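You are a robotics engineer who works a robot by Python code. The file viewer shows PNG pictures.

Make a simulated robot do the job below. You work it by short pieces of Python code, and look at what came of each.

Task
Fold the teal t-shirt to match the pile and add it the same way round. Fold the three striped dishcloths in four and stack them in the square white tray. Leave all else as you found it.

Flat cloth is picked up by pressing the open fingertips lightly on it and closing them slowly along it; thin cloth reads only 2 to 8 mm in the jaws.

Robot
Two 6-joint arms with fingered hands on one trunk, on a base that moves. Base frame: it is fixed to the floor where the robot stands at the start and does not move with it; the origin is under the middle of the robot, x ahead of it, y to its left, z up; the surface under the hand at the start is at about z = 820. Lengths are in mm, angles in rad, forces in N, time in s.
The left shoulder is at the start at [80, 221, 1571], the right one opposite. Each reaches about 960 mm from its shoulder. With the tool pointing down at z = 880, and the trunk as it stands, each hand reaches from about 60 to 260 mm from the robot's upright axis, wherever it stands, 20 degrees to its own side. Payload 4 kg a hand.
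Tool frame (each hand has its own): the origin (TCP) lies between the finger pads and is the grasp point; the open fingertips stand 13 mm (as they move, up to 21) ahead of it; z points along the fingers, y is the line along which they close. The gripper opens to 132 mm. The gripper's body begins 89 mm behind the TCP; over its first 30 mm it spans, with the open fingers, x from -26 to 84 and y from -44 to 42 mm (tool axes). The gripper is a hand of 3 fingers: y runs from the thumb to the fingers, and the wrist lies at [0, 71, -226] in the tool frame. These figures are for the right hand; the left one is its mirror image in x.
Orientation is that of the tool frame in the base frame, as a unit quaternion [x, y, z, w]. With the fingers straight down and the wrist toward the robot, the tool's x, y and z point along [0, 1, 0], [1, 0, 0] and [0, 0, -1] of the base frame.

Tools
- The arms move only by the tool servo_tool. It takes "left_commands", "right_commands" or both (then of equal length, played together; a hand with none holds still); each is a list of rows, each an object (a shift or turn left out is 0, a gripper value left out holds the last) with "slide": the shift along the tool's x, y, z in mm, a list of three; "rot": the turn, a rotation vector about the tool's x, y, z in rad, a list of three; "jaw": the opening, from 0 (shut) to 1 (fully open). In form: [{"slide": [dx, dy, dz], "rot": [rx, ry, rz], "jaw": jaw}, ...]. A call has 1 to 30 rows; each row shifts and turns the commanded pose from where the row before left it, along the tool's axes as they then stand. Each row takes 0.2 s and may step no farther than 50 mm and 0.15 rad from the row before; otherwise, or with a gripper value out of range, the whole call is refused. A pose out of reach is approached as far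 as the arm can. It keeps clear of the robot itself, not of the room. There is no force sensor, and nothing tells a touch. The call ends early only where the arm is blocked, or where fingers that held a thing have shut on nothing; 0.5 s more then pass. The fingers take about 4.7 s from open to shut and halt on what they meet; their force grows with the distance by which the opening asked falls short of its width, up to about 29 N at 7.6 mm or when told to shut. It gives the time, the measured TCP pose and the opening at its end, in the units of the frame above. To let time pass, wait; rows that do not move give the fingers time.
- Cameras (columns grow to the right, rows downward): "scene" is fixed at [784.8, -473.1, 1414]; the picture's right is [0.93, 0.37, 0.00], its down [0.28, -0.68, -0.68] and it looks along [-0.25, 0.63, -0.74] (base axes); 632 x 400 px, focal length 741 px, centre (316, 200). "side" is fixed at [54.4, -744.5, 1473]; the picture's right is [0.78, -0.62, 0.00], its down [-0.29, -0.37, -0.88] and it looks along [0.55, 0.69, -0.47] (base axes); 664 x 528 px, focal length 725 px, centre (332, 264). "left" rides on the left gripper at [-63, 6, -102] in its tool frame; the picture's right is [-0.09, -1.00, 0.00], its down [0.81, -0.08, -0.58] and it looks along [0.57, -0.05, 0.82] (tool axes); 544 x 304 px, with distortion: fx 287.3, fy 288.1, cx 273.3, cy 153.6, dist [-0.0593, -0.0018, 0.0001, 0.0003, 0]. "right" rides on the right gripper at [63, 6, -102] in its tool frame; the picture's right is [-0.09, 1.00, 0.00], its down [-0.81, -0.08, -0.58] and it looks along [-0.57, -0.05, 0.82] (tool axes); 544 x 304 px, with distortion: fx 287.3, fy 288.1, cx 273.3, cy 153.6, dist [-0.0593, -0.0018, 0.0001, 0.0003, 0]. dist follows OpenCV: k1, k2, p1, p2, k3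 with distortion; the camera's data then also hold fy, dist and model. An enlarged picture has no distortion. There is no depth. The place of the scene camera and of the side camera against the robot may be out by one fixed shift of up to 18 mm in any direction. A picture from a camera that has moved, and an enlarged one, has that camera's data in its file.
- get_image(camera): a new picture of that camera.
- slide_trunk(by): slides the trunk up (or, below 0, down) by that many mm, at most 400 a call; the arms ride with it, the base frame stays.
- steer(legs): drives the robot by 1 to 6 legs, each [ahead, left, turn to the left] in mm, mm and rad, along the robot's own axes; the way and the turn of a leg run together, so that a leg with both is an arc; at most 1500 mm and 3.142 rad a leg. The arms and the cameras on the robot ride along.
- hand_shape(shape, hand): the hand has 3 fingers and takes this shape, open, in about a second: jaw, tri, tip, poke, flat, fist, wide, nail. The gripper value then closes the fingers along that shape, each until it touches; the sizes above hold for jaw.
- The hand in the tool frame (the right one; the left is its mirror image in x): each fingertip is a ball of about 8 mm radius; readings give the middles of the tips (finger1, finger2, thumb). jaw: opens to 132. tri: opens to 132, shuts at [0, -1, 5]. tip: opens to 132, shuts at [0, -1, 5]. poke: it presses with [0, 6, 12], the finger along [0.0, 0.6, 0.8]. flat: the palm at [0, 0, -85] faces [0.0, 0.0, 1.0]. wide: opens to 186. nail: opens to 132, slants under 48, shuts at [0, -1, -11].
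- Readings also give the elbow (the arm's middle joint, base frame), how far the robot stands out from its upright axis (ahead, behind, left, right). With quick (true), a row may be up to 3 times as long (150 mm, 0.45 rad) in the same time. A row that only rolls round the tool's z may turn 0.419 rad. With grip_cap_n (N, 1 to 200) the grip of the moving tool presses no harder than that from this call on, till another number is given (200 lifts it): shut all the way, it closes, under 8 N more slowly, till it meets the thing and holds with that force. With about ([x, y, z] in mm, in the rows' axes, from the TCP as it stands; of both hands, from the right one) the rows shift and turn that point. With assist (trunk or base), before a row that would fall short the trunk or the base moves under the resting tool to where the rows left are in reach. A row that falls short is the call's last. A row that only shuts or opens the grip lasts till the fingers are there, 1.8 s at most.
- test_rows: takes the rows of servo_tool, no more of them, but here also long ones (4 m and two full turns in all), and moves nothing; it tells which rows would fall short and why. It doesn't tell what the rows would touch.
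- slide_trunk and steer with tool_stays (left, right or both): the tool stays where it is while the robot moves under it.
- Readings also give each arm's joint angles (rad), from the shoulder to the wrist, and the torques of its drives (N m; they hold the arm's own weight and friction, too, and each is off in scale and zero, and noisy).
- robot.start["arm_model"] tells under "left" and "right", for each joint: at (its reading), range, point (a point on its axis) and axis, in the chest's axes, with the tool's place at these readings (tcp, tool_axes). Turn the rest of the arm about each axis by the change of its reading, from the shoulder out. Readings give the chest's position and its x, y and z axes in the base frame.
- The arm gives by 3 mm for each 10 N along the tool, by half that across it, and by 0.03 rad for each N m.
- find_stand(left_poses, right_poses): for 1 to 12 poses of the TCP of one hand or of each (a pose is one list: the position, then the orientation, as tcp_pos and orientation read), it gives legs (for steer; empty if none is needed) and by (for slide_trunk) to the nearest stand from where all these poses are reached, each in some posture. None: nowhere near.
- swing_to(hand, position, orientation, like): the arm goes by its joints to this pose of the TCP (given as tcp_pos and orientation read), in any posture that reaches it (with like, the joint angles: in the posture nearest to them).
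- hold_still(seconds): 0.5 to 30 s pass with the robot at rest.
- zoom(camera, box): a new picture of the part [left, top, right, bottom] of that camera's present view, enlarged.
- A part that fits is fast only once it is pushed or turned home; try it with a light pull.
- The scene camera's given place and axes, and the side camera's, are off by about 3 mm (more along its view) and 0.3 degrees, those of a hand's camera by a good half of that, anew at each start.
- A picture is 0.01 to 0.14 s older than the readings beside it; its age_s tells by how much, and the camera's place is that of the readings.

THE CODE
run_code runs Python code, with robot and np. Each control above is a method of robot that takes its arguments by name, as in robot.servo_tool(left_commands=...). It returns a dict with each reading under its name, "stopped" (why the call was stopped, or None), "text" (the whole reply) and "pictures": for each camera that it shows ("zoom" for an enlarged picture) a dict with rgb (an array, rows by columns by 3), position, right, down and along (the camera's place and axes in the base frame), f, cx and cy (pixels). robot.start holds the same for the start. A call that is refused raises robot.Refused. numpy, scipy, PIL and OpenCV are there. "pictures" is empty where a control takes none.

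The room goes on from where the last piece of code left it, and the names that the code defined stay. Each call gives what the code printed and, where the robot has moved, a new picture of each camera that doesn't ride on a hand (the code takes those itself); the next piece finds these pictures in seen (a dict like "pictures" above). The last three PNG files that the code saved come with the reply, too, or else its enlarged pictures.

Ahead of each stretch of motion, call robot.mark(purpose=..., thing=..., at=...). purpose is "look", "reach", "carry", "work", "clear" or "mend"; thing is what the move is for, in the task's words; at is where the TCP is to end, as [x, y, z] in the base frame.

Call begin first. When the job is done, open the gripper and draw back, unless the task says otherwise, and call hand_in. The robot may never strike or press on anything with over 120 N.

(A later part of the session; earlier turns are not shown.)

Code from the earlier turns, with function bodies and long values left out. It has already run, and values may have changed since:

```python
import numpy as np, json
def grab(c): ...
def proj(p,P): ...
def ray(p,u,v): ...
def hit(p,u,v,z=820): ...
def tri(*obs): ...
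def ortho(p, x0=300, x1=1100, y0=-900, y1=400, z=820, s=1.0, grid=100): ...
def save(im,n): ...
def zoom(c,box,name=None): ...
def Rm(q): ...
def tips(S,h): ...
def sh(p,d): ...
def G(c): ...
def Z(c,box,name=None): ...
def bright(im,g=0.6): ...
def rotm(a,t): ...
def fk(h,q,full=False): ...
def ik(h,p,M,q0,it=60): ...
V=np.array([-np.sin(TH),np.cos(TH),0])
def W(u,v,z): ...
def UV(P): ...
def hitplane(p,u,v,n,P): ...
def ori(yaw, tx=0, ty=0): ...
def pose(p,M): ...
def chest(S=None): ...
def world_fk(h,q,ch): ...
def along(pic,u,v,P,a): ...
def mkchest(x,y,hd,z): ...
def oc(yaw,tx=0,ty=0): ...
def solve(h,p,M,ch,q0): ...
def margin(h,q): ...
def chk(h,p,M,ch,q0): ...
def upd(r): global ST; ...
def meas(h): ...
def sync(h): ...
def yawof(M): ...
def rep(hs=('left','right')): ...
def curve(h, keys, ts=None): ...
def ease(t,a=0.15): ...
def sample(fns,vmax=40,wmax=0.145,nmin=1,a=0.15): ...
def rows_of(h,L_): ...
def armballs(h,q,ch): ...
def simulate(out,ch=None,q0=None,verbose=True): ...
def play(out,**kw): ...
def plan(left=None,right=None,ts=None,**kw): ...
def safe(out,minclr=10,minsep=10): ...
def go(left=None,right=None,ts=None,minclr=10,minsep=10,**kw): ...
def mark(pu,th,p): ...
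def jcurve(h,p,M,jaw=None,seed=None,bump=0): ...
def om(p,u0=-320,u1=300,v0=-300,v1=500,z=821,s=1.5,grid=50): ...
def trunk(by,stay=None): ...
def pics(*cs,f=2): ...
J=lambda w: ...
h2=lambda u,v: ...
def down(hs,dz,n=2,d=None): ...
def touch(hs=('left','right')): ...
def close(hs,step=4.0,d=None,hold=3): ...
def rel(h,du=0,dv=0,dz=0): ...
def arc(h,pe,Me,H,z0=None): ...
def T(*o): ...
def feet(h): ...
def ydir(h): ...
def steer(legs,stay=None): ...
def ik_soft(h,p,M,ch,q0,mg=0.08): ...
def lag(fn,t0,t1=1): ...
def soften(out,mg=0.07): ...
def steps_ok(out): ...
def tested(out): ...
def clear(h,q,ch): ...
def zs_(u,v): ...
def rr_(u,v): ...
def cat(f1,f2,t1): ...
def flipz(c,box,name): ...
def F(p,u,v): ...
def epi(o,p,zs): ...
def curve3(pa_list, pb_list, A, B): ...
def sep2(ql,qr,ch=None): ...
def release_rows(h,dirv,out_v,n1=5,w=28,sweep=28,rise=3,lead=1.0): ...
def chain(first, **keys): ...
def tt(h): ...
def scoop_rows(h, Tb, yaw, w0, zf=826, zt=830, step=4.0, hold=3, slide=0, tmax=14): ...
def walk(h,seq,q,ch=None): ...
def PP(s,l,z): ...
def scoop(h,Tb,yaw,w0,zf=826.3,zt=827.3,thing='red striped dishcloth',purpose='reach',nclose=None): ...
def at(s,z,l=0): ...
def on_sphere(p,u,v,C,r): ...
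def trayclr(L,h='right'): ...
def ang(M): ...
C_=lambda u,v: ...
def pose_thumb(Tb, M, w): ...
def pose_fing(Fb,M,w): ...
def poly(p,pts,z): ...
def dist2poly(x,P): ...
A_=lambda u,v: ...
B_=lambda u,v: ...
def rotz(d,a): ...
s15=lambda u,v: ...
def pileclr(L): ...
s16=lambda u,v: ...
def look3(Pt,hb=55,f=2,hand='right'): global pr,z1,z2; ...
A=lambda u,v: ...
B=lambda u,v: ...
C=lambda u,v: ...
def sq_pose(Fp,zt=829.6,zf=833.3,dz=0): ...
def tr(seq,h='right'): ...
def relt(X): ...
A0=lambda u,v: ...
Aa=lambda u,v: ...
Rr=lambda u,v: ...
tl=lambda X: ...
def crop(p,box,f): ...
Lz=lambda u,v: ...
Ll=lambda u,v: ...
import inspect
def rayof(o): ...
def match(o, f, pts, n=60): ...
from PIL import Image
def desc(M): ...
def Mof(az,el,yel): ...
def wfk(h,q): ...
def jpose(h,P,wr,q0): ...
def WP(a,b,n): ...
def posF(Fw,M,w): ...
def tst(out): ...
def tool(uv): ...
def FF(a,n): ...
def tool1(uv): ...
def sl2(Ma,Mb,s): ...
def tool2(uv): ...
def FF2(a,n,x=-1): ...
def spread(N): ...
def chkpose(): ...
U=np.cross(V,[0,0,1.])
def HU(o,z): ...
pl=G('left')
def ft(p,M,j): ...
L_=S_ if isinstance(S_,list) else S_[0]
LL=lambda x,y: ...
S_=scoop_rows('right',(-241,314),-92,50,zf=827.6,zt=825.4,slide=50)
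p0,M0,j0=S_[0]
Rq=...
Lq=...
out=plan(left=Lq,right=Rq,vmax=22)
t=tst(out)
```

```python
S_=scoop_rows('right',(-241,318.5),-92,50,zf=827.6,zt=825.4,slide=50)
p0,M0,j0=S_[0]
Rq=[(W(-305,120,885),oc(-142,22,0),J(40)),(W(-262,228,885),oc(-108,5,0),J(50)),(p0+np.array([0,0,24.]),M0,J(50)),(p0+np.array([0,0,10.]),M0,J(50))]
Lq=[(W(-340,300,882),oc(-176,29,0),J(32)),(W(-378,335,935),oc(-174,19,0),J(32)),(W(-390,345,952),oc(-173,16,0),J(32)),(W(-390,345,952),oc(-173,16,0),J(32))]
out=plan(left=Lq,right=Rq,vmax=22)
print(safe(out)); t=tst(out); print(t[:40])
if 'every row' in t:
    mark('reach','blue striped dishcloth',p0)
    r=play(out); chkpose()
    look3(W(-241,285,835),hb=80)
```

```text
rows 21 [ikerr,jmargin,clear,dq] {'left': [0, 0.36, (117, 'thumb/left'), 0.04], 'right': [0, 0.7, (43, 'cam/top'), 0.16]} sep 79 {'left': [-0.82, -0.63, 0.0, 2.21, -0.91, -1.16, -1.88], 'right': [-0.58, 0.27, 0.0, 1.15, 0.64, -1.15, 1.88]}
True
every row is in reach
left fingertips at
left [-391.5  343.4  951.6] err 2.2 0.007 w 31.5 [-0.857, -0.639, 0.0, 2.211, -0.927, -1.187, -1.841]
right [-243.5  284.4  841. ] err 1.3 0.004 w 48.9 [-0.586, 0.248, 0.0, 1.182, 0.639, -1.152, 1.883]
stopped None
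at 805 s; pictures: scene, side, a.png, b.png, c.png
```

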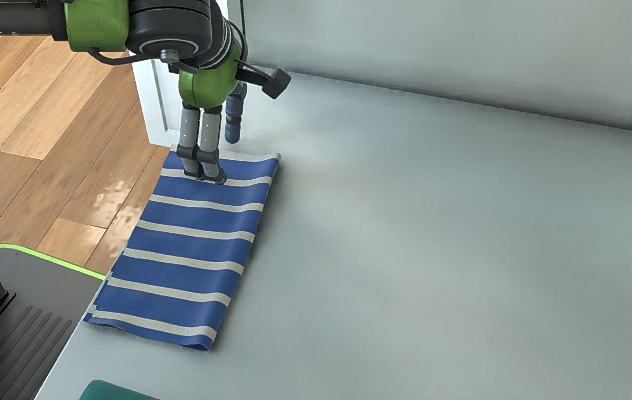

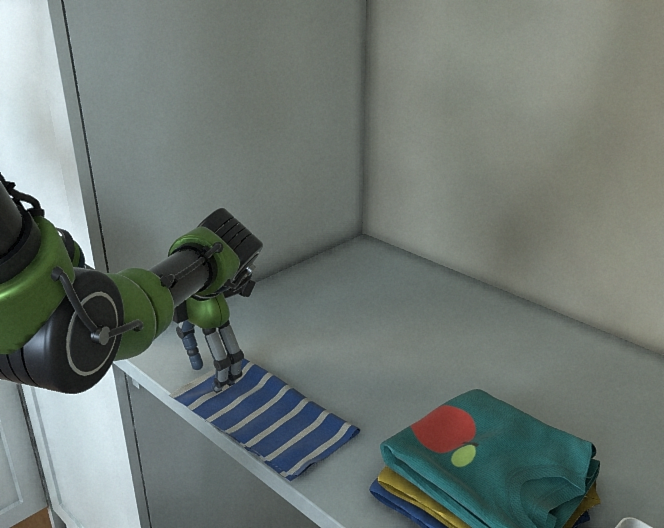

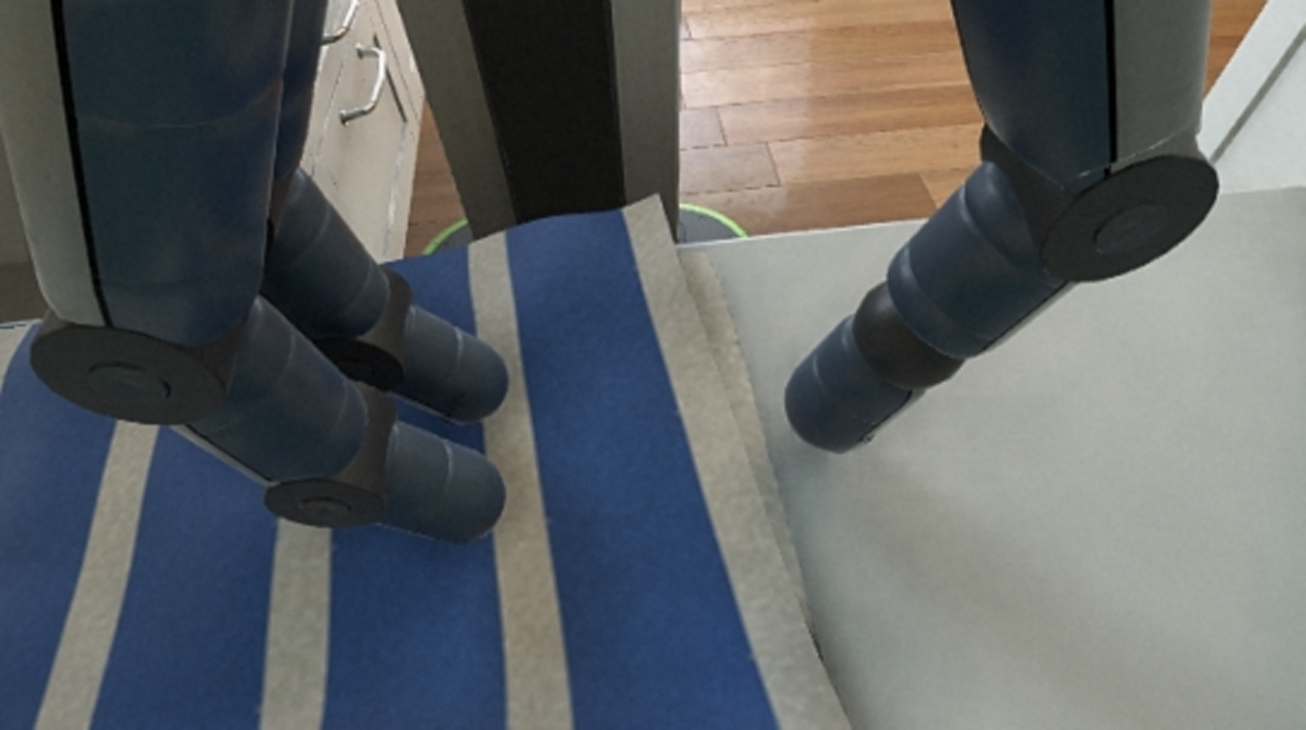

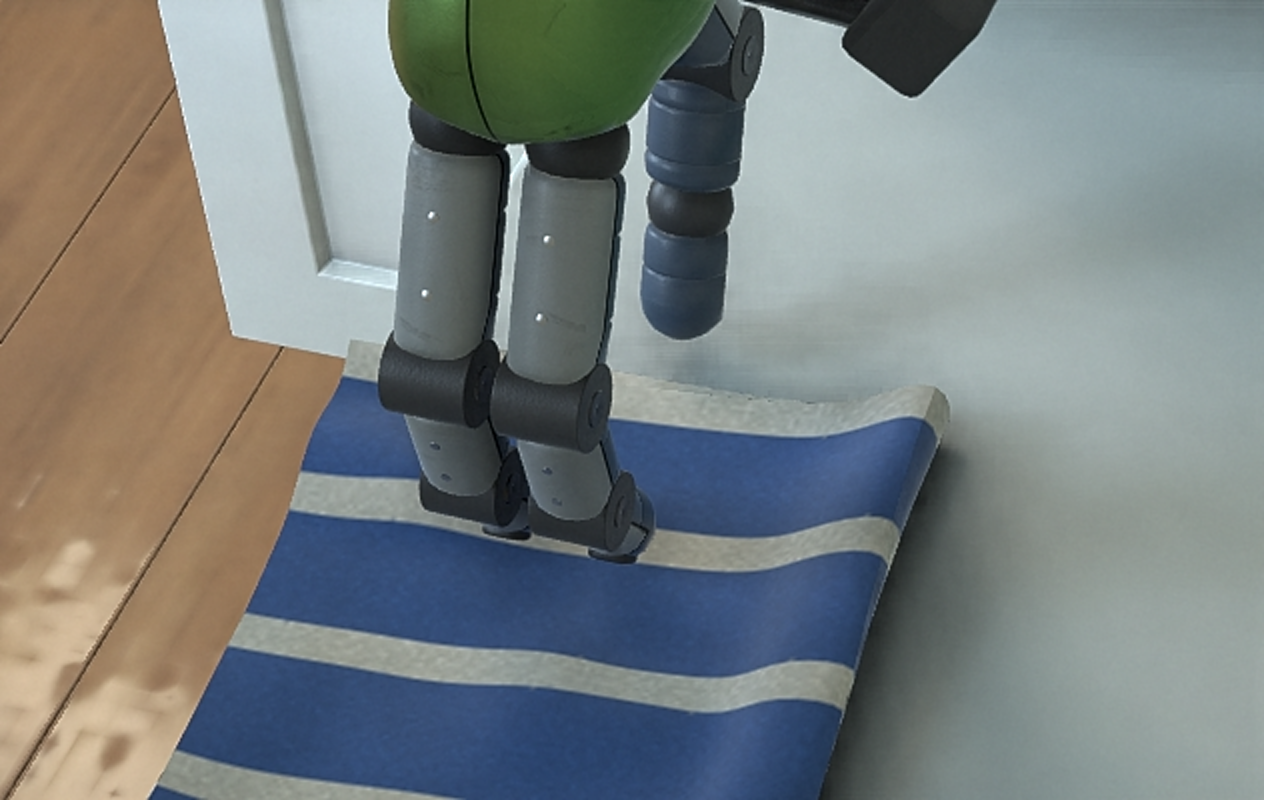

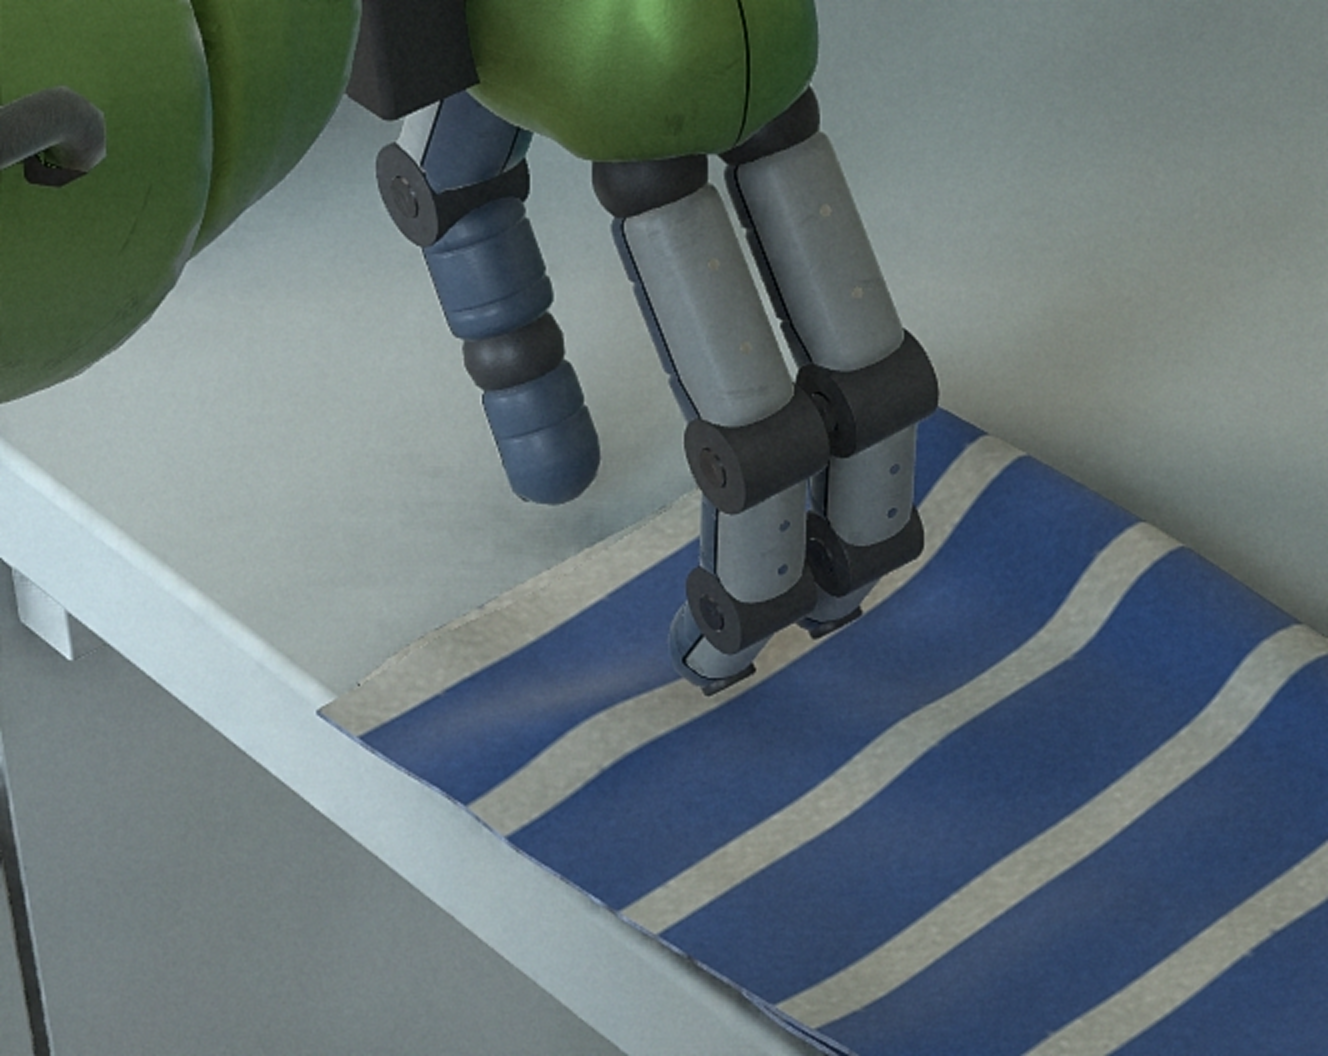

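```python
print(HU(A(770,455),822),HU(A(790,540),822),HU(A(745,455),825))
seq=[(p0+np.array([0,0,4.]),M0,j0),S_[0]]+S_
pe,Me,_=S_[-1]
seq+=[(pe+np.array([0,0,dz])-V*dv,Me,0) for dz,dv in [(6,1),(16,4),(28,10)]]
out={'right':seq}; t=tst(out); print(t[:40])
if 'every row' in t:
    mark('reach','blue striped dishcloth',pe)
    r=play(out); chkpose()
    look3(W(-241,255,845),hb=85)
```

```text
[-238.7  307.3  822. ] [-221.4  307.1  822. ] [-238.   301.9  825. ]
every row is in reach
right fingertips a
left [-391.4  343.4  952. ] err 2.1 0.007 w 31.5 [-0.855, -0.639, 0.0, 2.213, -0.927, -1.185, -1.843]
right [-244.6  250.   856.9] err 1.9 0.004 w 14.1 [-0.56, 0.213, 0.0, 1.29, 0.539, -1.257, 1.934]
stopped None
at 809 s; pictures: scene, side, a.png, b.png, c.png
```

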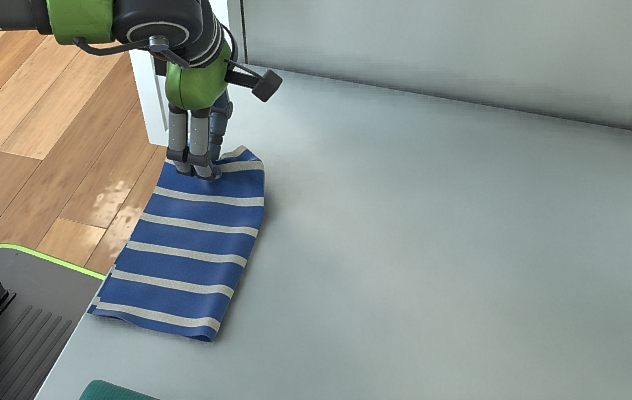

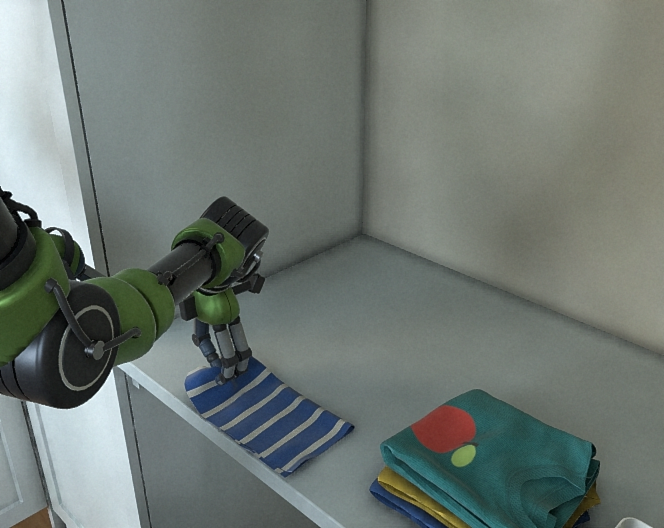

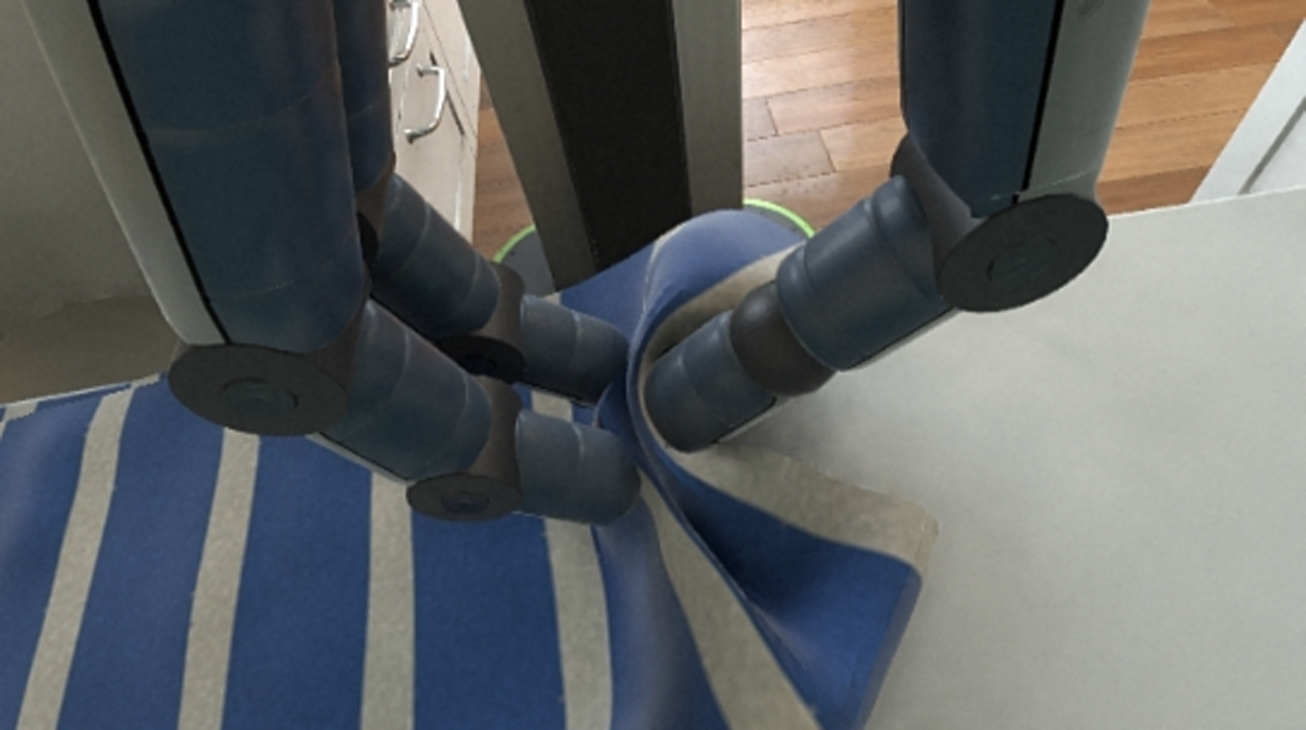

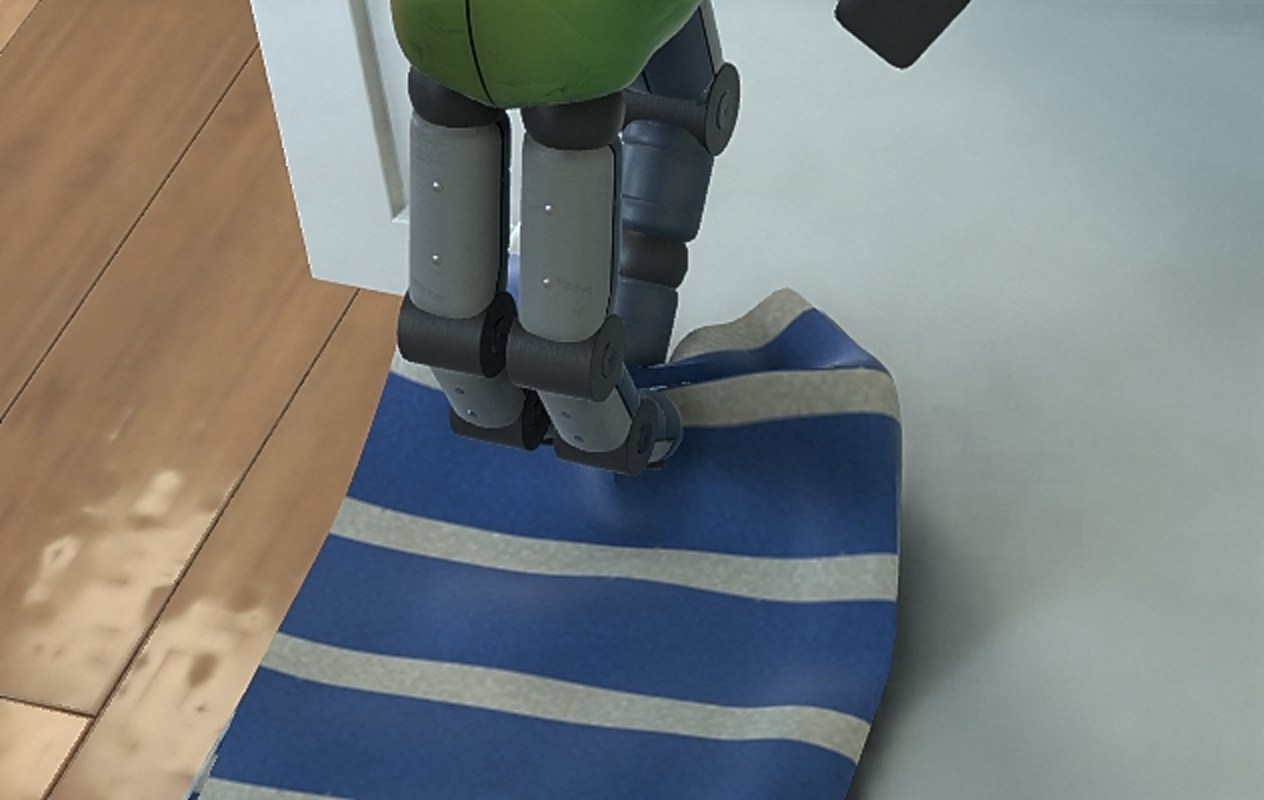

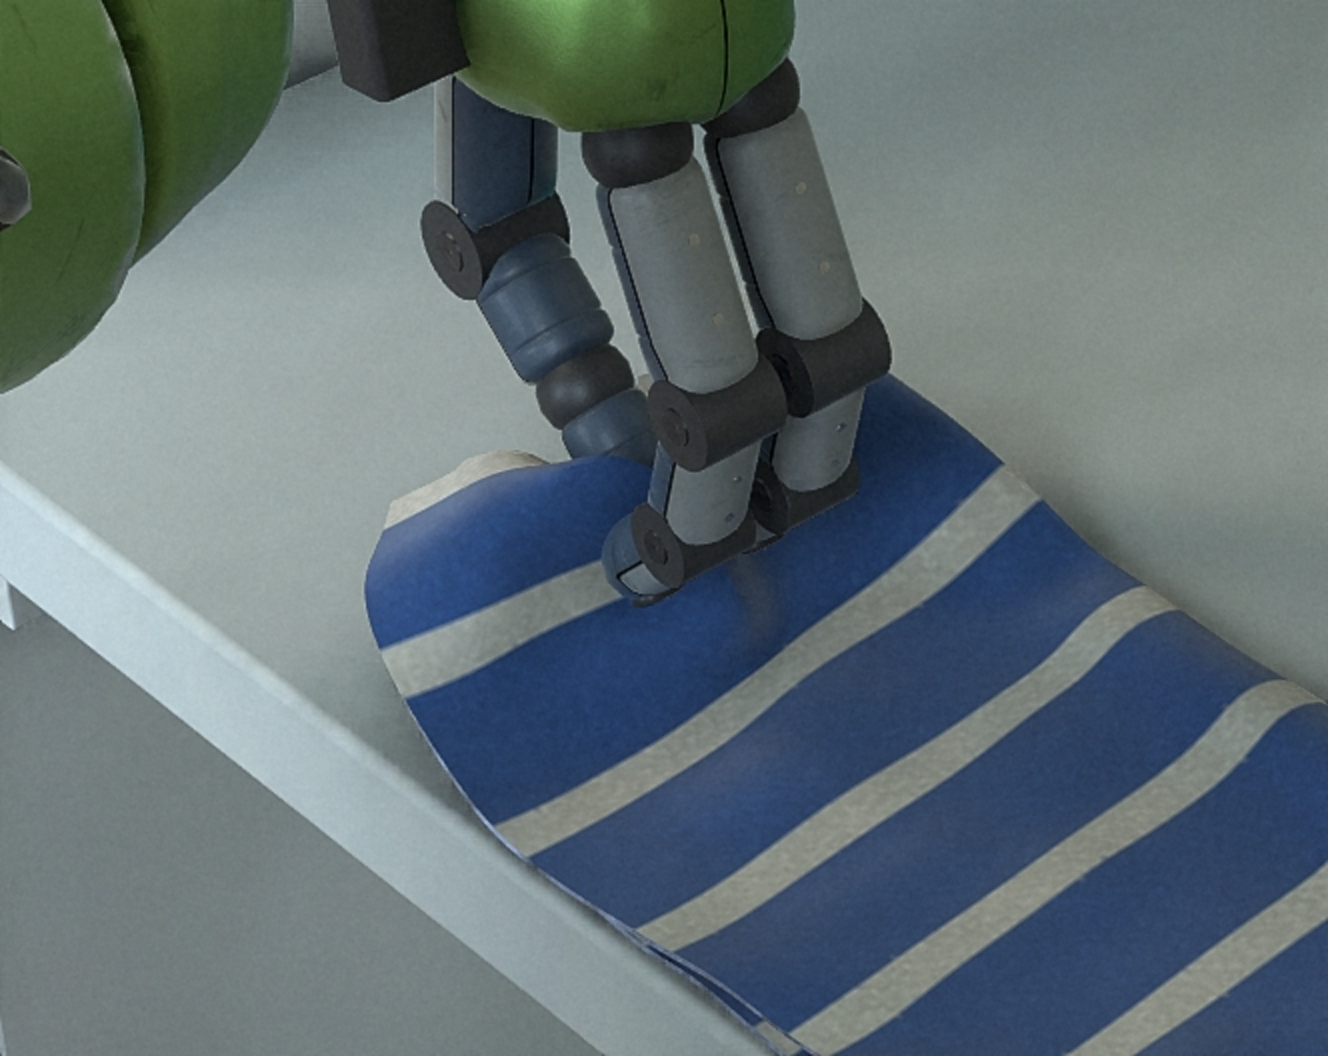

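```python
pl=G('left'); s_=G('scene'); d_=G('side')
print(proj(pl,W(-244,250,850)))
Image.fromarray(pl['rgb']).resize((1306,730),Image.LANCZOS).save('a.png')
look3_=None
zs=Z('scene',[70,130,300,360]); zd=Z('side',[170,330,370,490])
Image.fromarray(zs['rgb']).resize((zs['rgb'].shape[1]*2,zs['rgb'].shape[0]*2),Image.LANCZOS).save('b.png')
Image.fromarray(zd['rgb']).resize((zd['rgb'].shape[1]*2,zd['rgb'].shape[0]*2),Image.LANCZOS).save('c.png')
Bz=lambda x,y:(zs,(x+0.5)/2-0.5,(y+0.5)/2-0.5); Cz=lambda x,y:(zd,(x+0.5)/2-0.5,(y+0.5)/2-0.5)
```

```text
[359.07 166.41]
at 809 s; pictures: a.png, b.png, c.png
```

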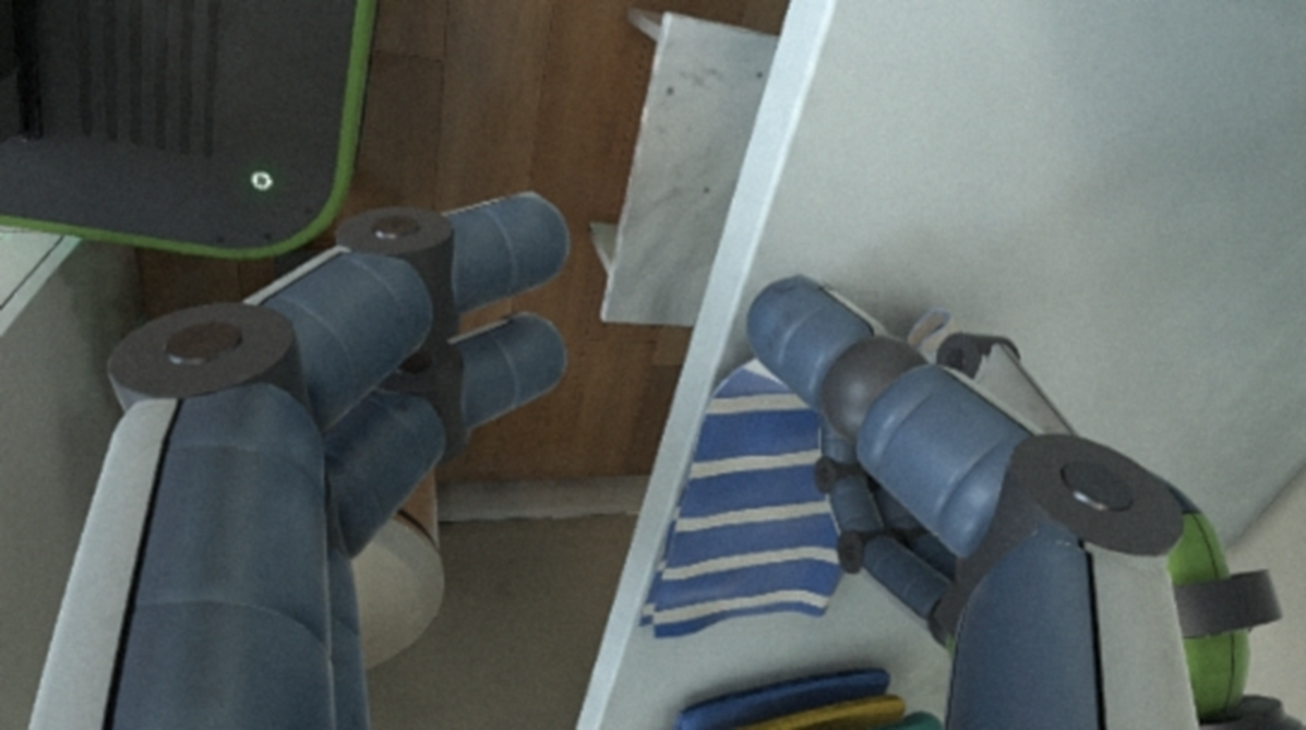

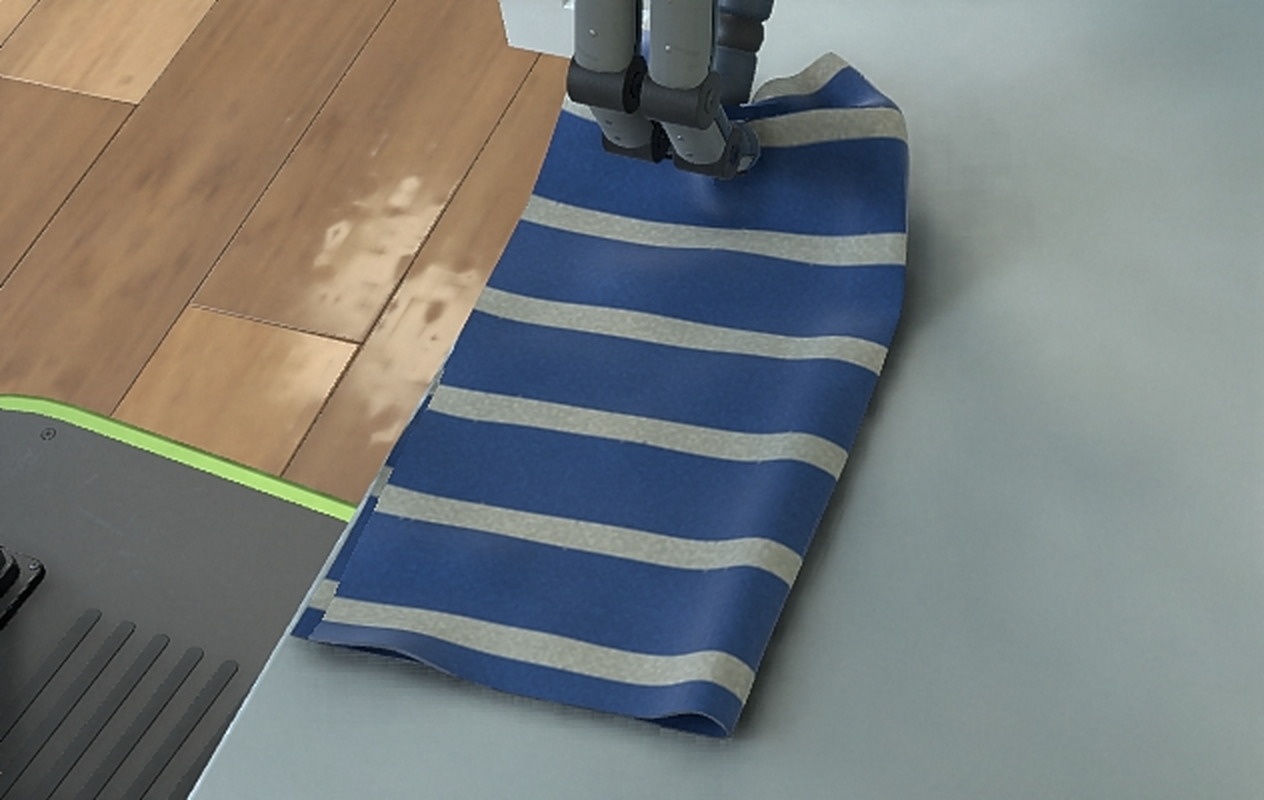

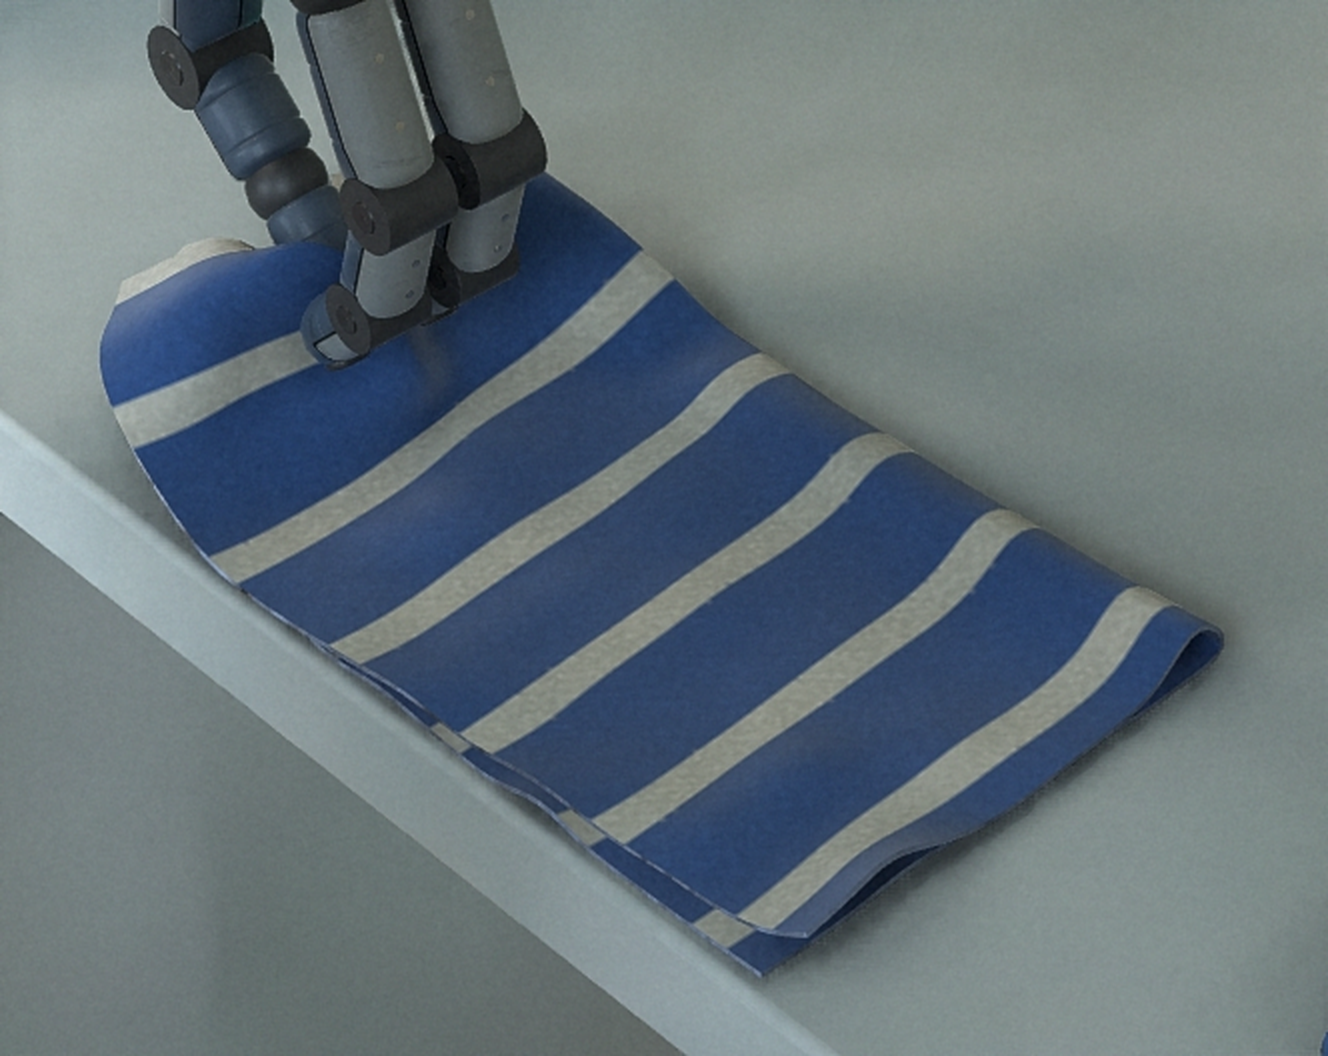

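```python
print('NRb',T(Bz(291,635),Cz(762,976)),'NRt',T(Bz(308,640),Cz(808,937)),'crest',T(Bz(735,733),Cz(1224,640)))
Rq=[(W(-242,224,881),oc(-90,12,0),0),(W(-239,180,893),oc(-88,19,0),0),(W(-236,142,881),oc(-86,26,0),0),(W(-234,118,859),oc(-85,32,0),0)]
out=plan(right=Rq,vmax=14)
print(safe(out),pileclr(out['right'])); t=tst(out); print(t[:40])
if 'every row' in t:
    mark('work','blue striped dishcloth',Rq[-1][0])
    r=play(out); chkpose()
    look3(W(-236,120,840),hb=100)
```

```text
NRb (array([-299.6,   59.3,  821.8]), [1.0, 1.0]) NRt (array([-291. ,   55.5,  828.2]), [1.0, 1.0]) crest (array([-169.6,   61.1,  822.8]), [1.1, 1.1])
rows 20 [ikerr,jmargin,clear,dq] {'right': [0, 0.31, (62, 'wrist/top'), 0.08]} sep 100 {'right': [0.04, 0.28, 0.0, 0.96, 1.19, -1.7, 1.17]}
True 50
every row is in reach
right fingertips a
left [-391.5  343.   952. ] err 2.5 0.008 w 31.5 [-0.857, -0.639, 0.0, 2.213, -0.929, -1.187, -1.841]
right [-235.4  116.8  858.7] err 1.9 0.004 w 13.6 [0.045, 0.258, 0.0, 0.995, 1.185, -1.703, 1.185]
stopped None
at 814 s; pictures: scene, side, a.png, b.png, c.png
```

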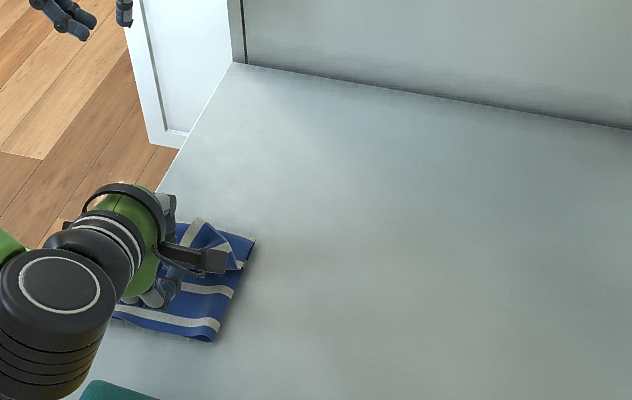

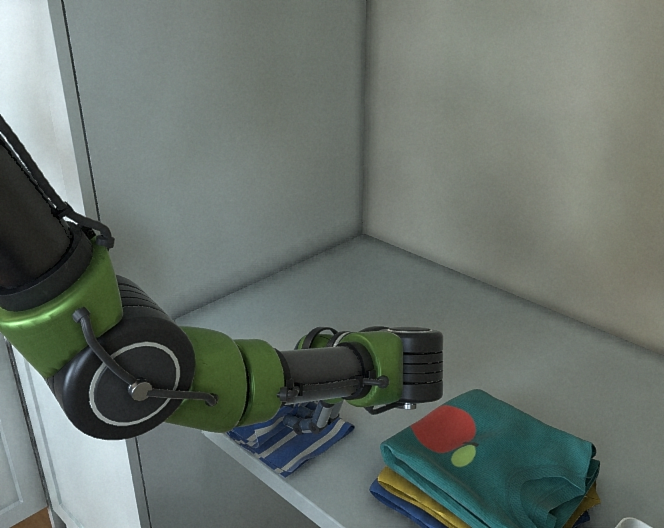

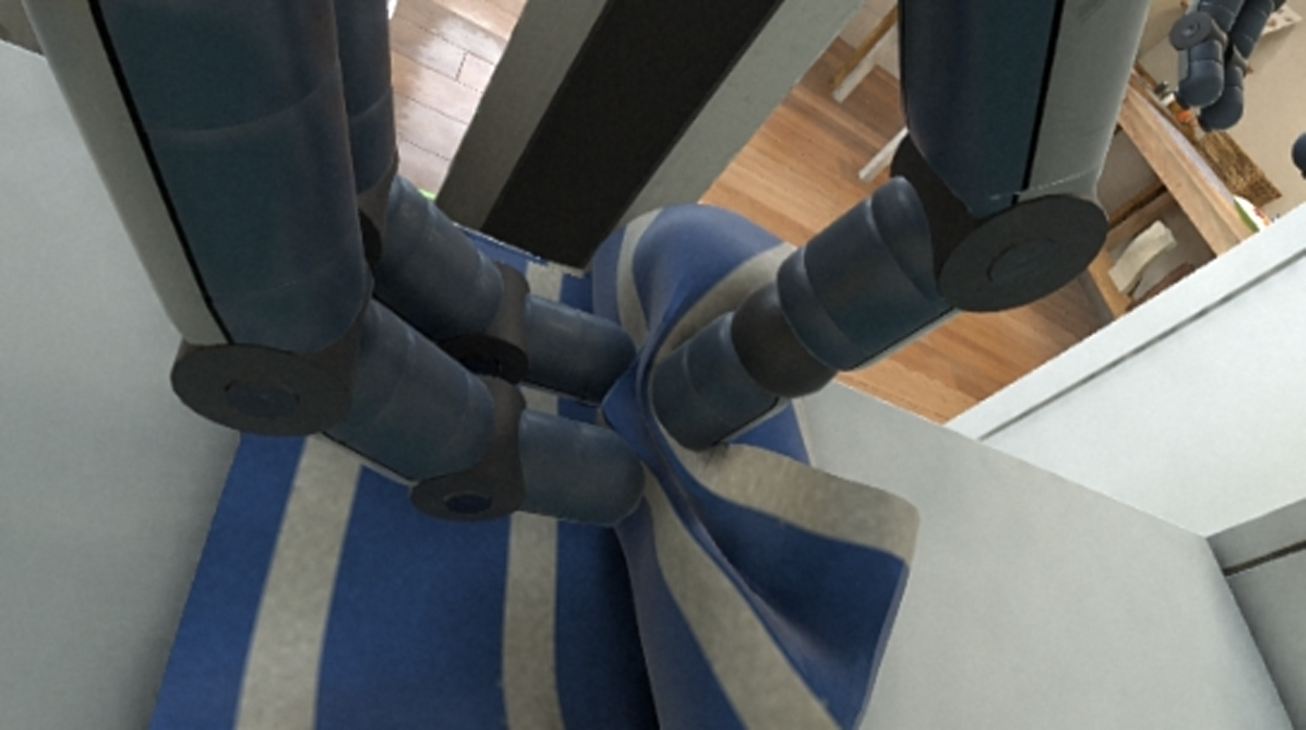

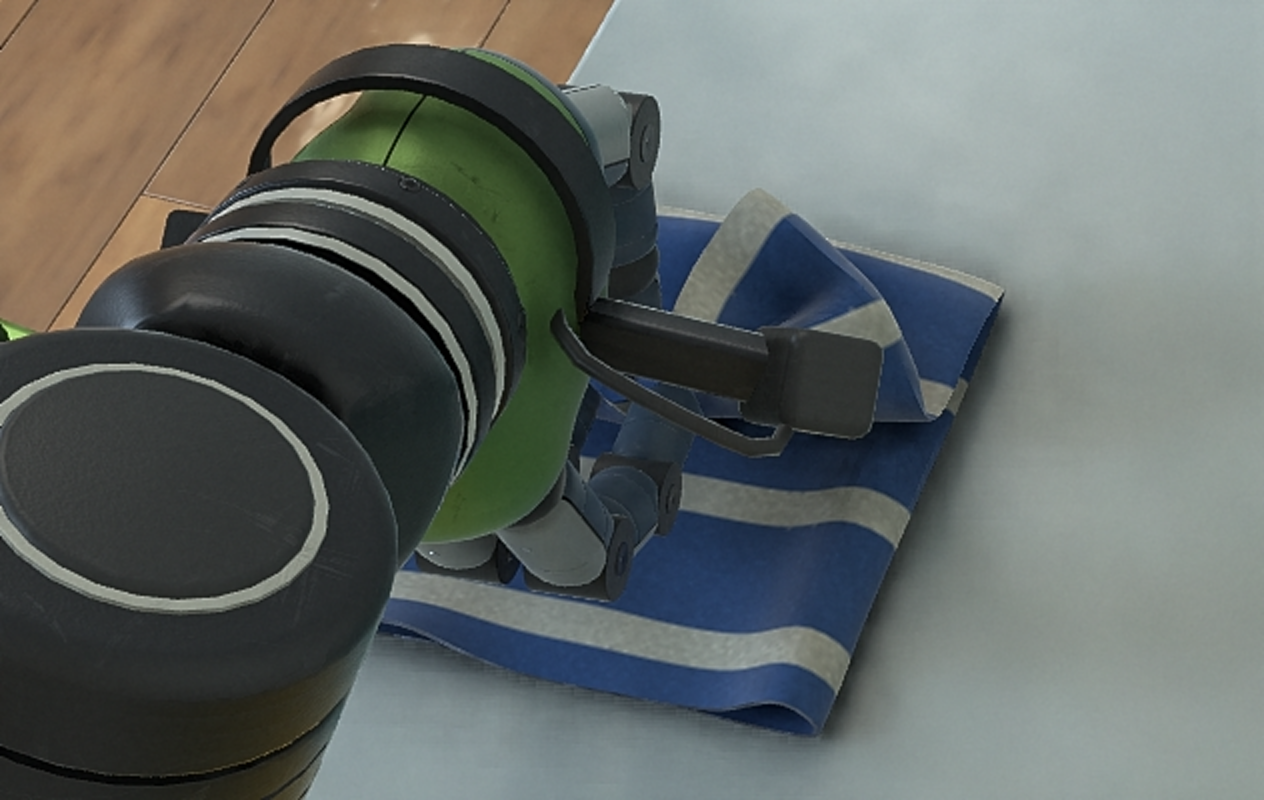

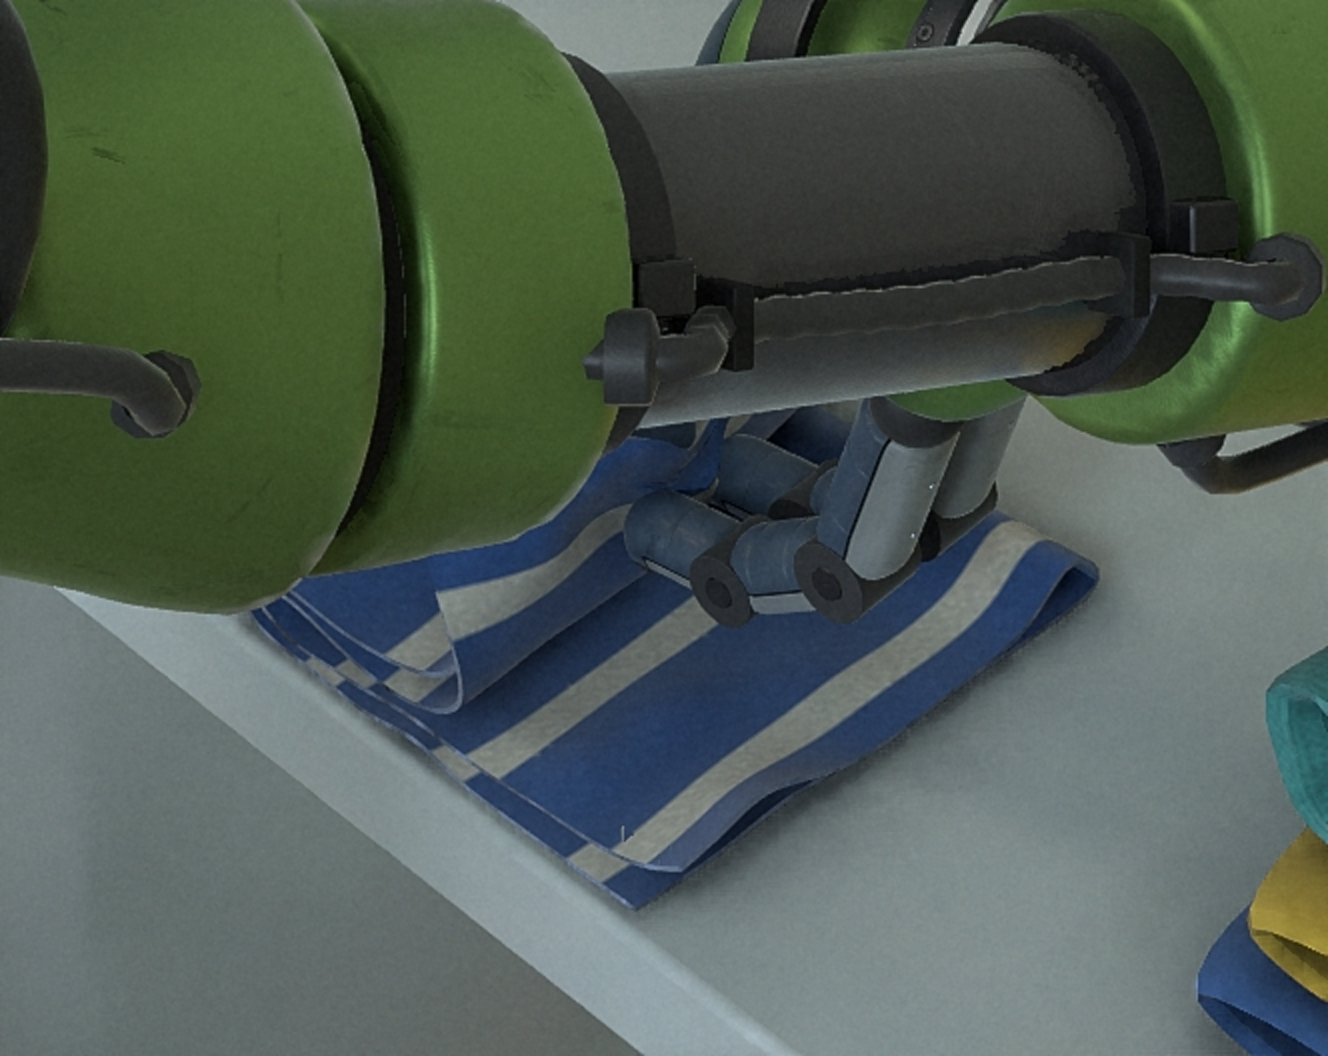

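```python
print('fold crest',HU(B(1003,290),830),HU(B(830,240),836),HU(B(680,208),836))
print('b3 top far',HU(B(950,385),836),HU(B(940,412),838))
print('b5 low far',HU(B(968,380),828),HU(B(955,412),828))
print('near: b3 top',HU(C(385,682),832),HU(C(418,705),832),HU(C(385,655),836),HU(C(420,670),838))
print('near: b5 low',HU(C(305,660),823),HU(C(337,687),823),HU(C(337,668),827),HU(C(368,688),827))
print('near b6',HU(C(432,755),823),HU(C(465,780),823),'NR',HU(C(637,909),822),HU(C(680,870),828))
print('right end',HU(B(820,735),823),T(B(820,735),C(1099,575)))
print('hook far corner',T(A(917,512),B(757,188)))
print('b2 near',HU(C(438,592),858), HU(C(452,637),848))
```

```text
fold crest [-168.4  180.3  830. ] [-211.1  179.7  836. ] [-249.5  179.9  836. ]
b3 top far [-169.4  145.7  836. ] [-168.5  136.4  838. ]
b5 low far [-168.5  154.   828. ] [-168.4  144.3  828. ]
near: b3 top [-299.5  133.8  832. ] [-299.1  124.1  832. ] [-297.2  136.2  836. ] [-296.5  126.1  838. ]
near: b5 low [-300.5  158.4  823. ] [-301.   147.7  823. ] [-300.2  148.3  827. ] [-299.5  139.4  827. ]
near b6 [-300.3  119.2  823. ] [-300.3  109.2  823. ] NR [-299.3   60.4  822. ] [-290.8   57.5  828. ]
right end [-169.9   58.1  823. ] (array([-170.4,   59.7,  823.3]), [1.6, 1.6])
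hook far corner (array([-216.1,  158.1,  876.9]), [0.1, 0.1])
b2 near [-293.6  122.6  858. ] [-293.   119.8  848. ]
at 814 s; pictures: none, as the robot has not moved
```

```python
Rr_=release_rows('right',-V,U*0,sweep=30)
Rr_+=[(W(-234.5,62,858),oc(-88,30,0),J(28)),(W(-235,52,854),oc(-92,27,0),J(24)),(W(-236,43,851),oc(-96,24,0),J(20)),(W(-237,37,851),oc(-99,22,0),J(18))]
for e in Rr_: print(UV(e[0]),round(e[2]*132),ft(*e))
out={'right':Rr_}
print(safe(out),pileclr(Rr_)); t=tst(out); print(t[:40])
```

```text
[-234.   115.2  859. ] 16 (array([-233. ,  104.3,  846.3]), array([-235.4,  130.8,  864.1]))
[-234.   112.4  859. ] 19 (array([-232.9,  100.3,  845.5]), array([-235.5,  129.3,  864.9]))
[-234.   109.6  859. ] 22 (array([-232.8,   96.2,  844.7]), array([-235.6,  127.8,  865.7]))
[-234.   106.8  859. ] 25 (array([-232.7,   92.1,  843.9]), array([-235.7,  126.2,  866.5]))
[-234.  104.  859.] 28 (array([-232.6,   88.1,  843.1]), array([-235.8,  124.7,  867.3]))
[-234.   94.  860.] 29 (array([-232.6,   77.5,  843.7]), array([-235.9,  115.3,  868.6]))
[-234.   84.  861.] 31 (array([-232.5,   66.9,  844.4]), array([-235.9,  105.8,  870. ]))
[-234.   74.  862.] 32 (array([-232.5,   56.4,  845. ]), array([-236. ,   96.4,  871.3]))
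[-234.5   62.   858. ] 28 (array([-233.9,   45.5,  842.7]), array([-235.2,   83. ,  865.5]))
[-235.   52.  854.] 24 (array([-235.5,   36.5,  840.5]), array([-234.3,   71.6,  859.5]))
[-236.   43.  851.] 20 (array([-237.5,   28.7,  839.1]), array([-234.1,   61. ,  854.7]))
[-237.   37.  851.] 18 (array([-239.2,   23.3,  840. ]), array([-234.3,   54. ,  853.7]))
rows 12 [ikerr,jmargin,clear,dq] {'right': [0, 0.23, (27, 'cam/top'), 0.08]} sep 212 {'right': [0.18, 0.16, 0.0, 1.19, 1.06, -1.59, 1.31]}
True -12
every row is in reach
right fingertips a
at 814 s; pictures: scene, side
```

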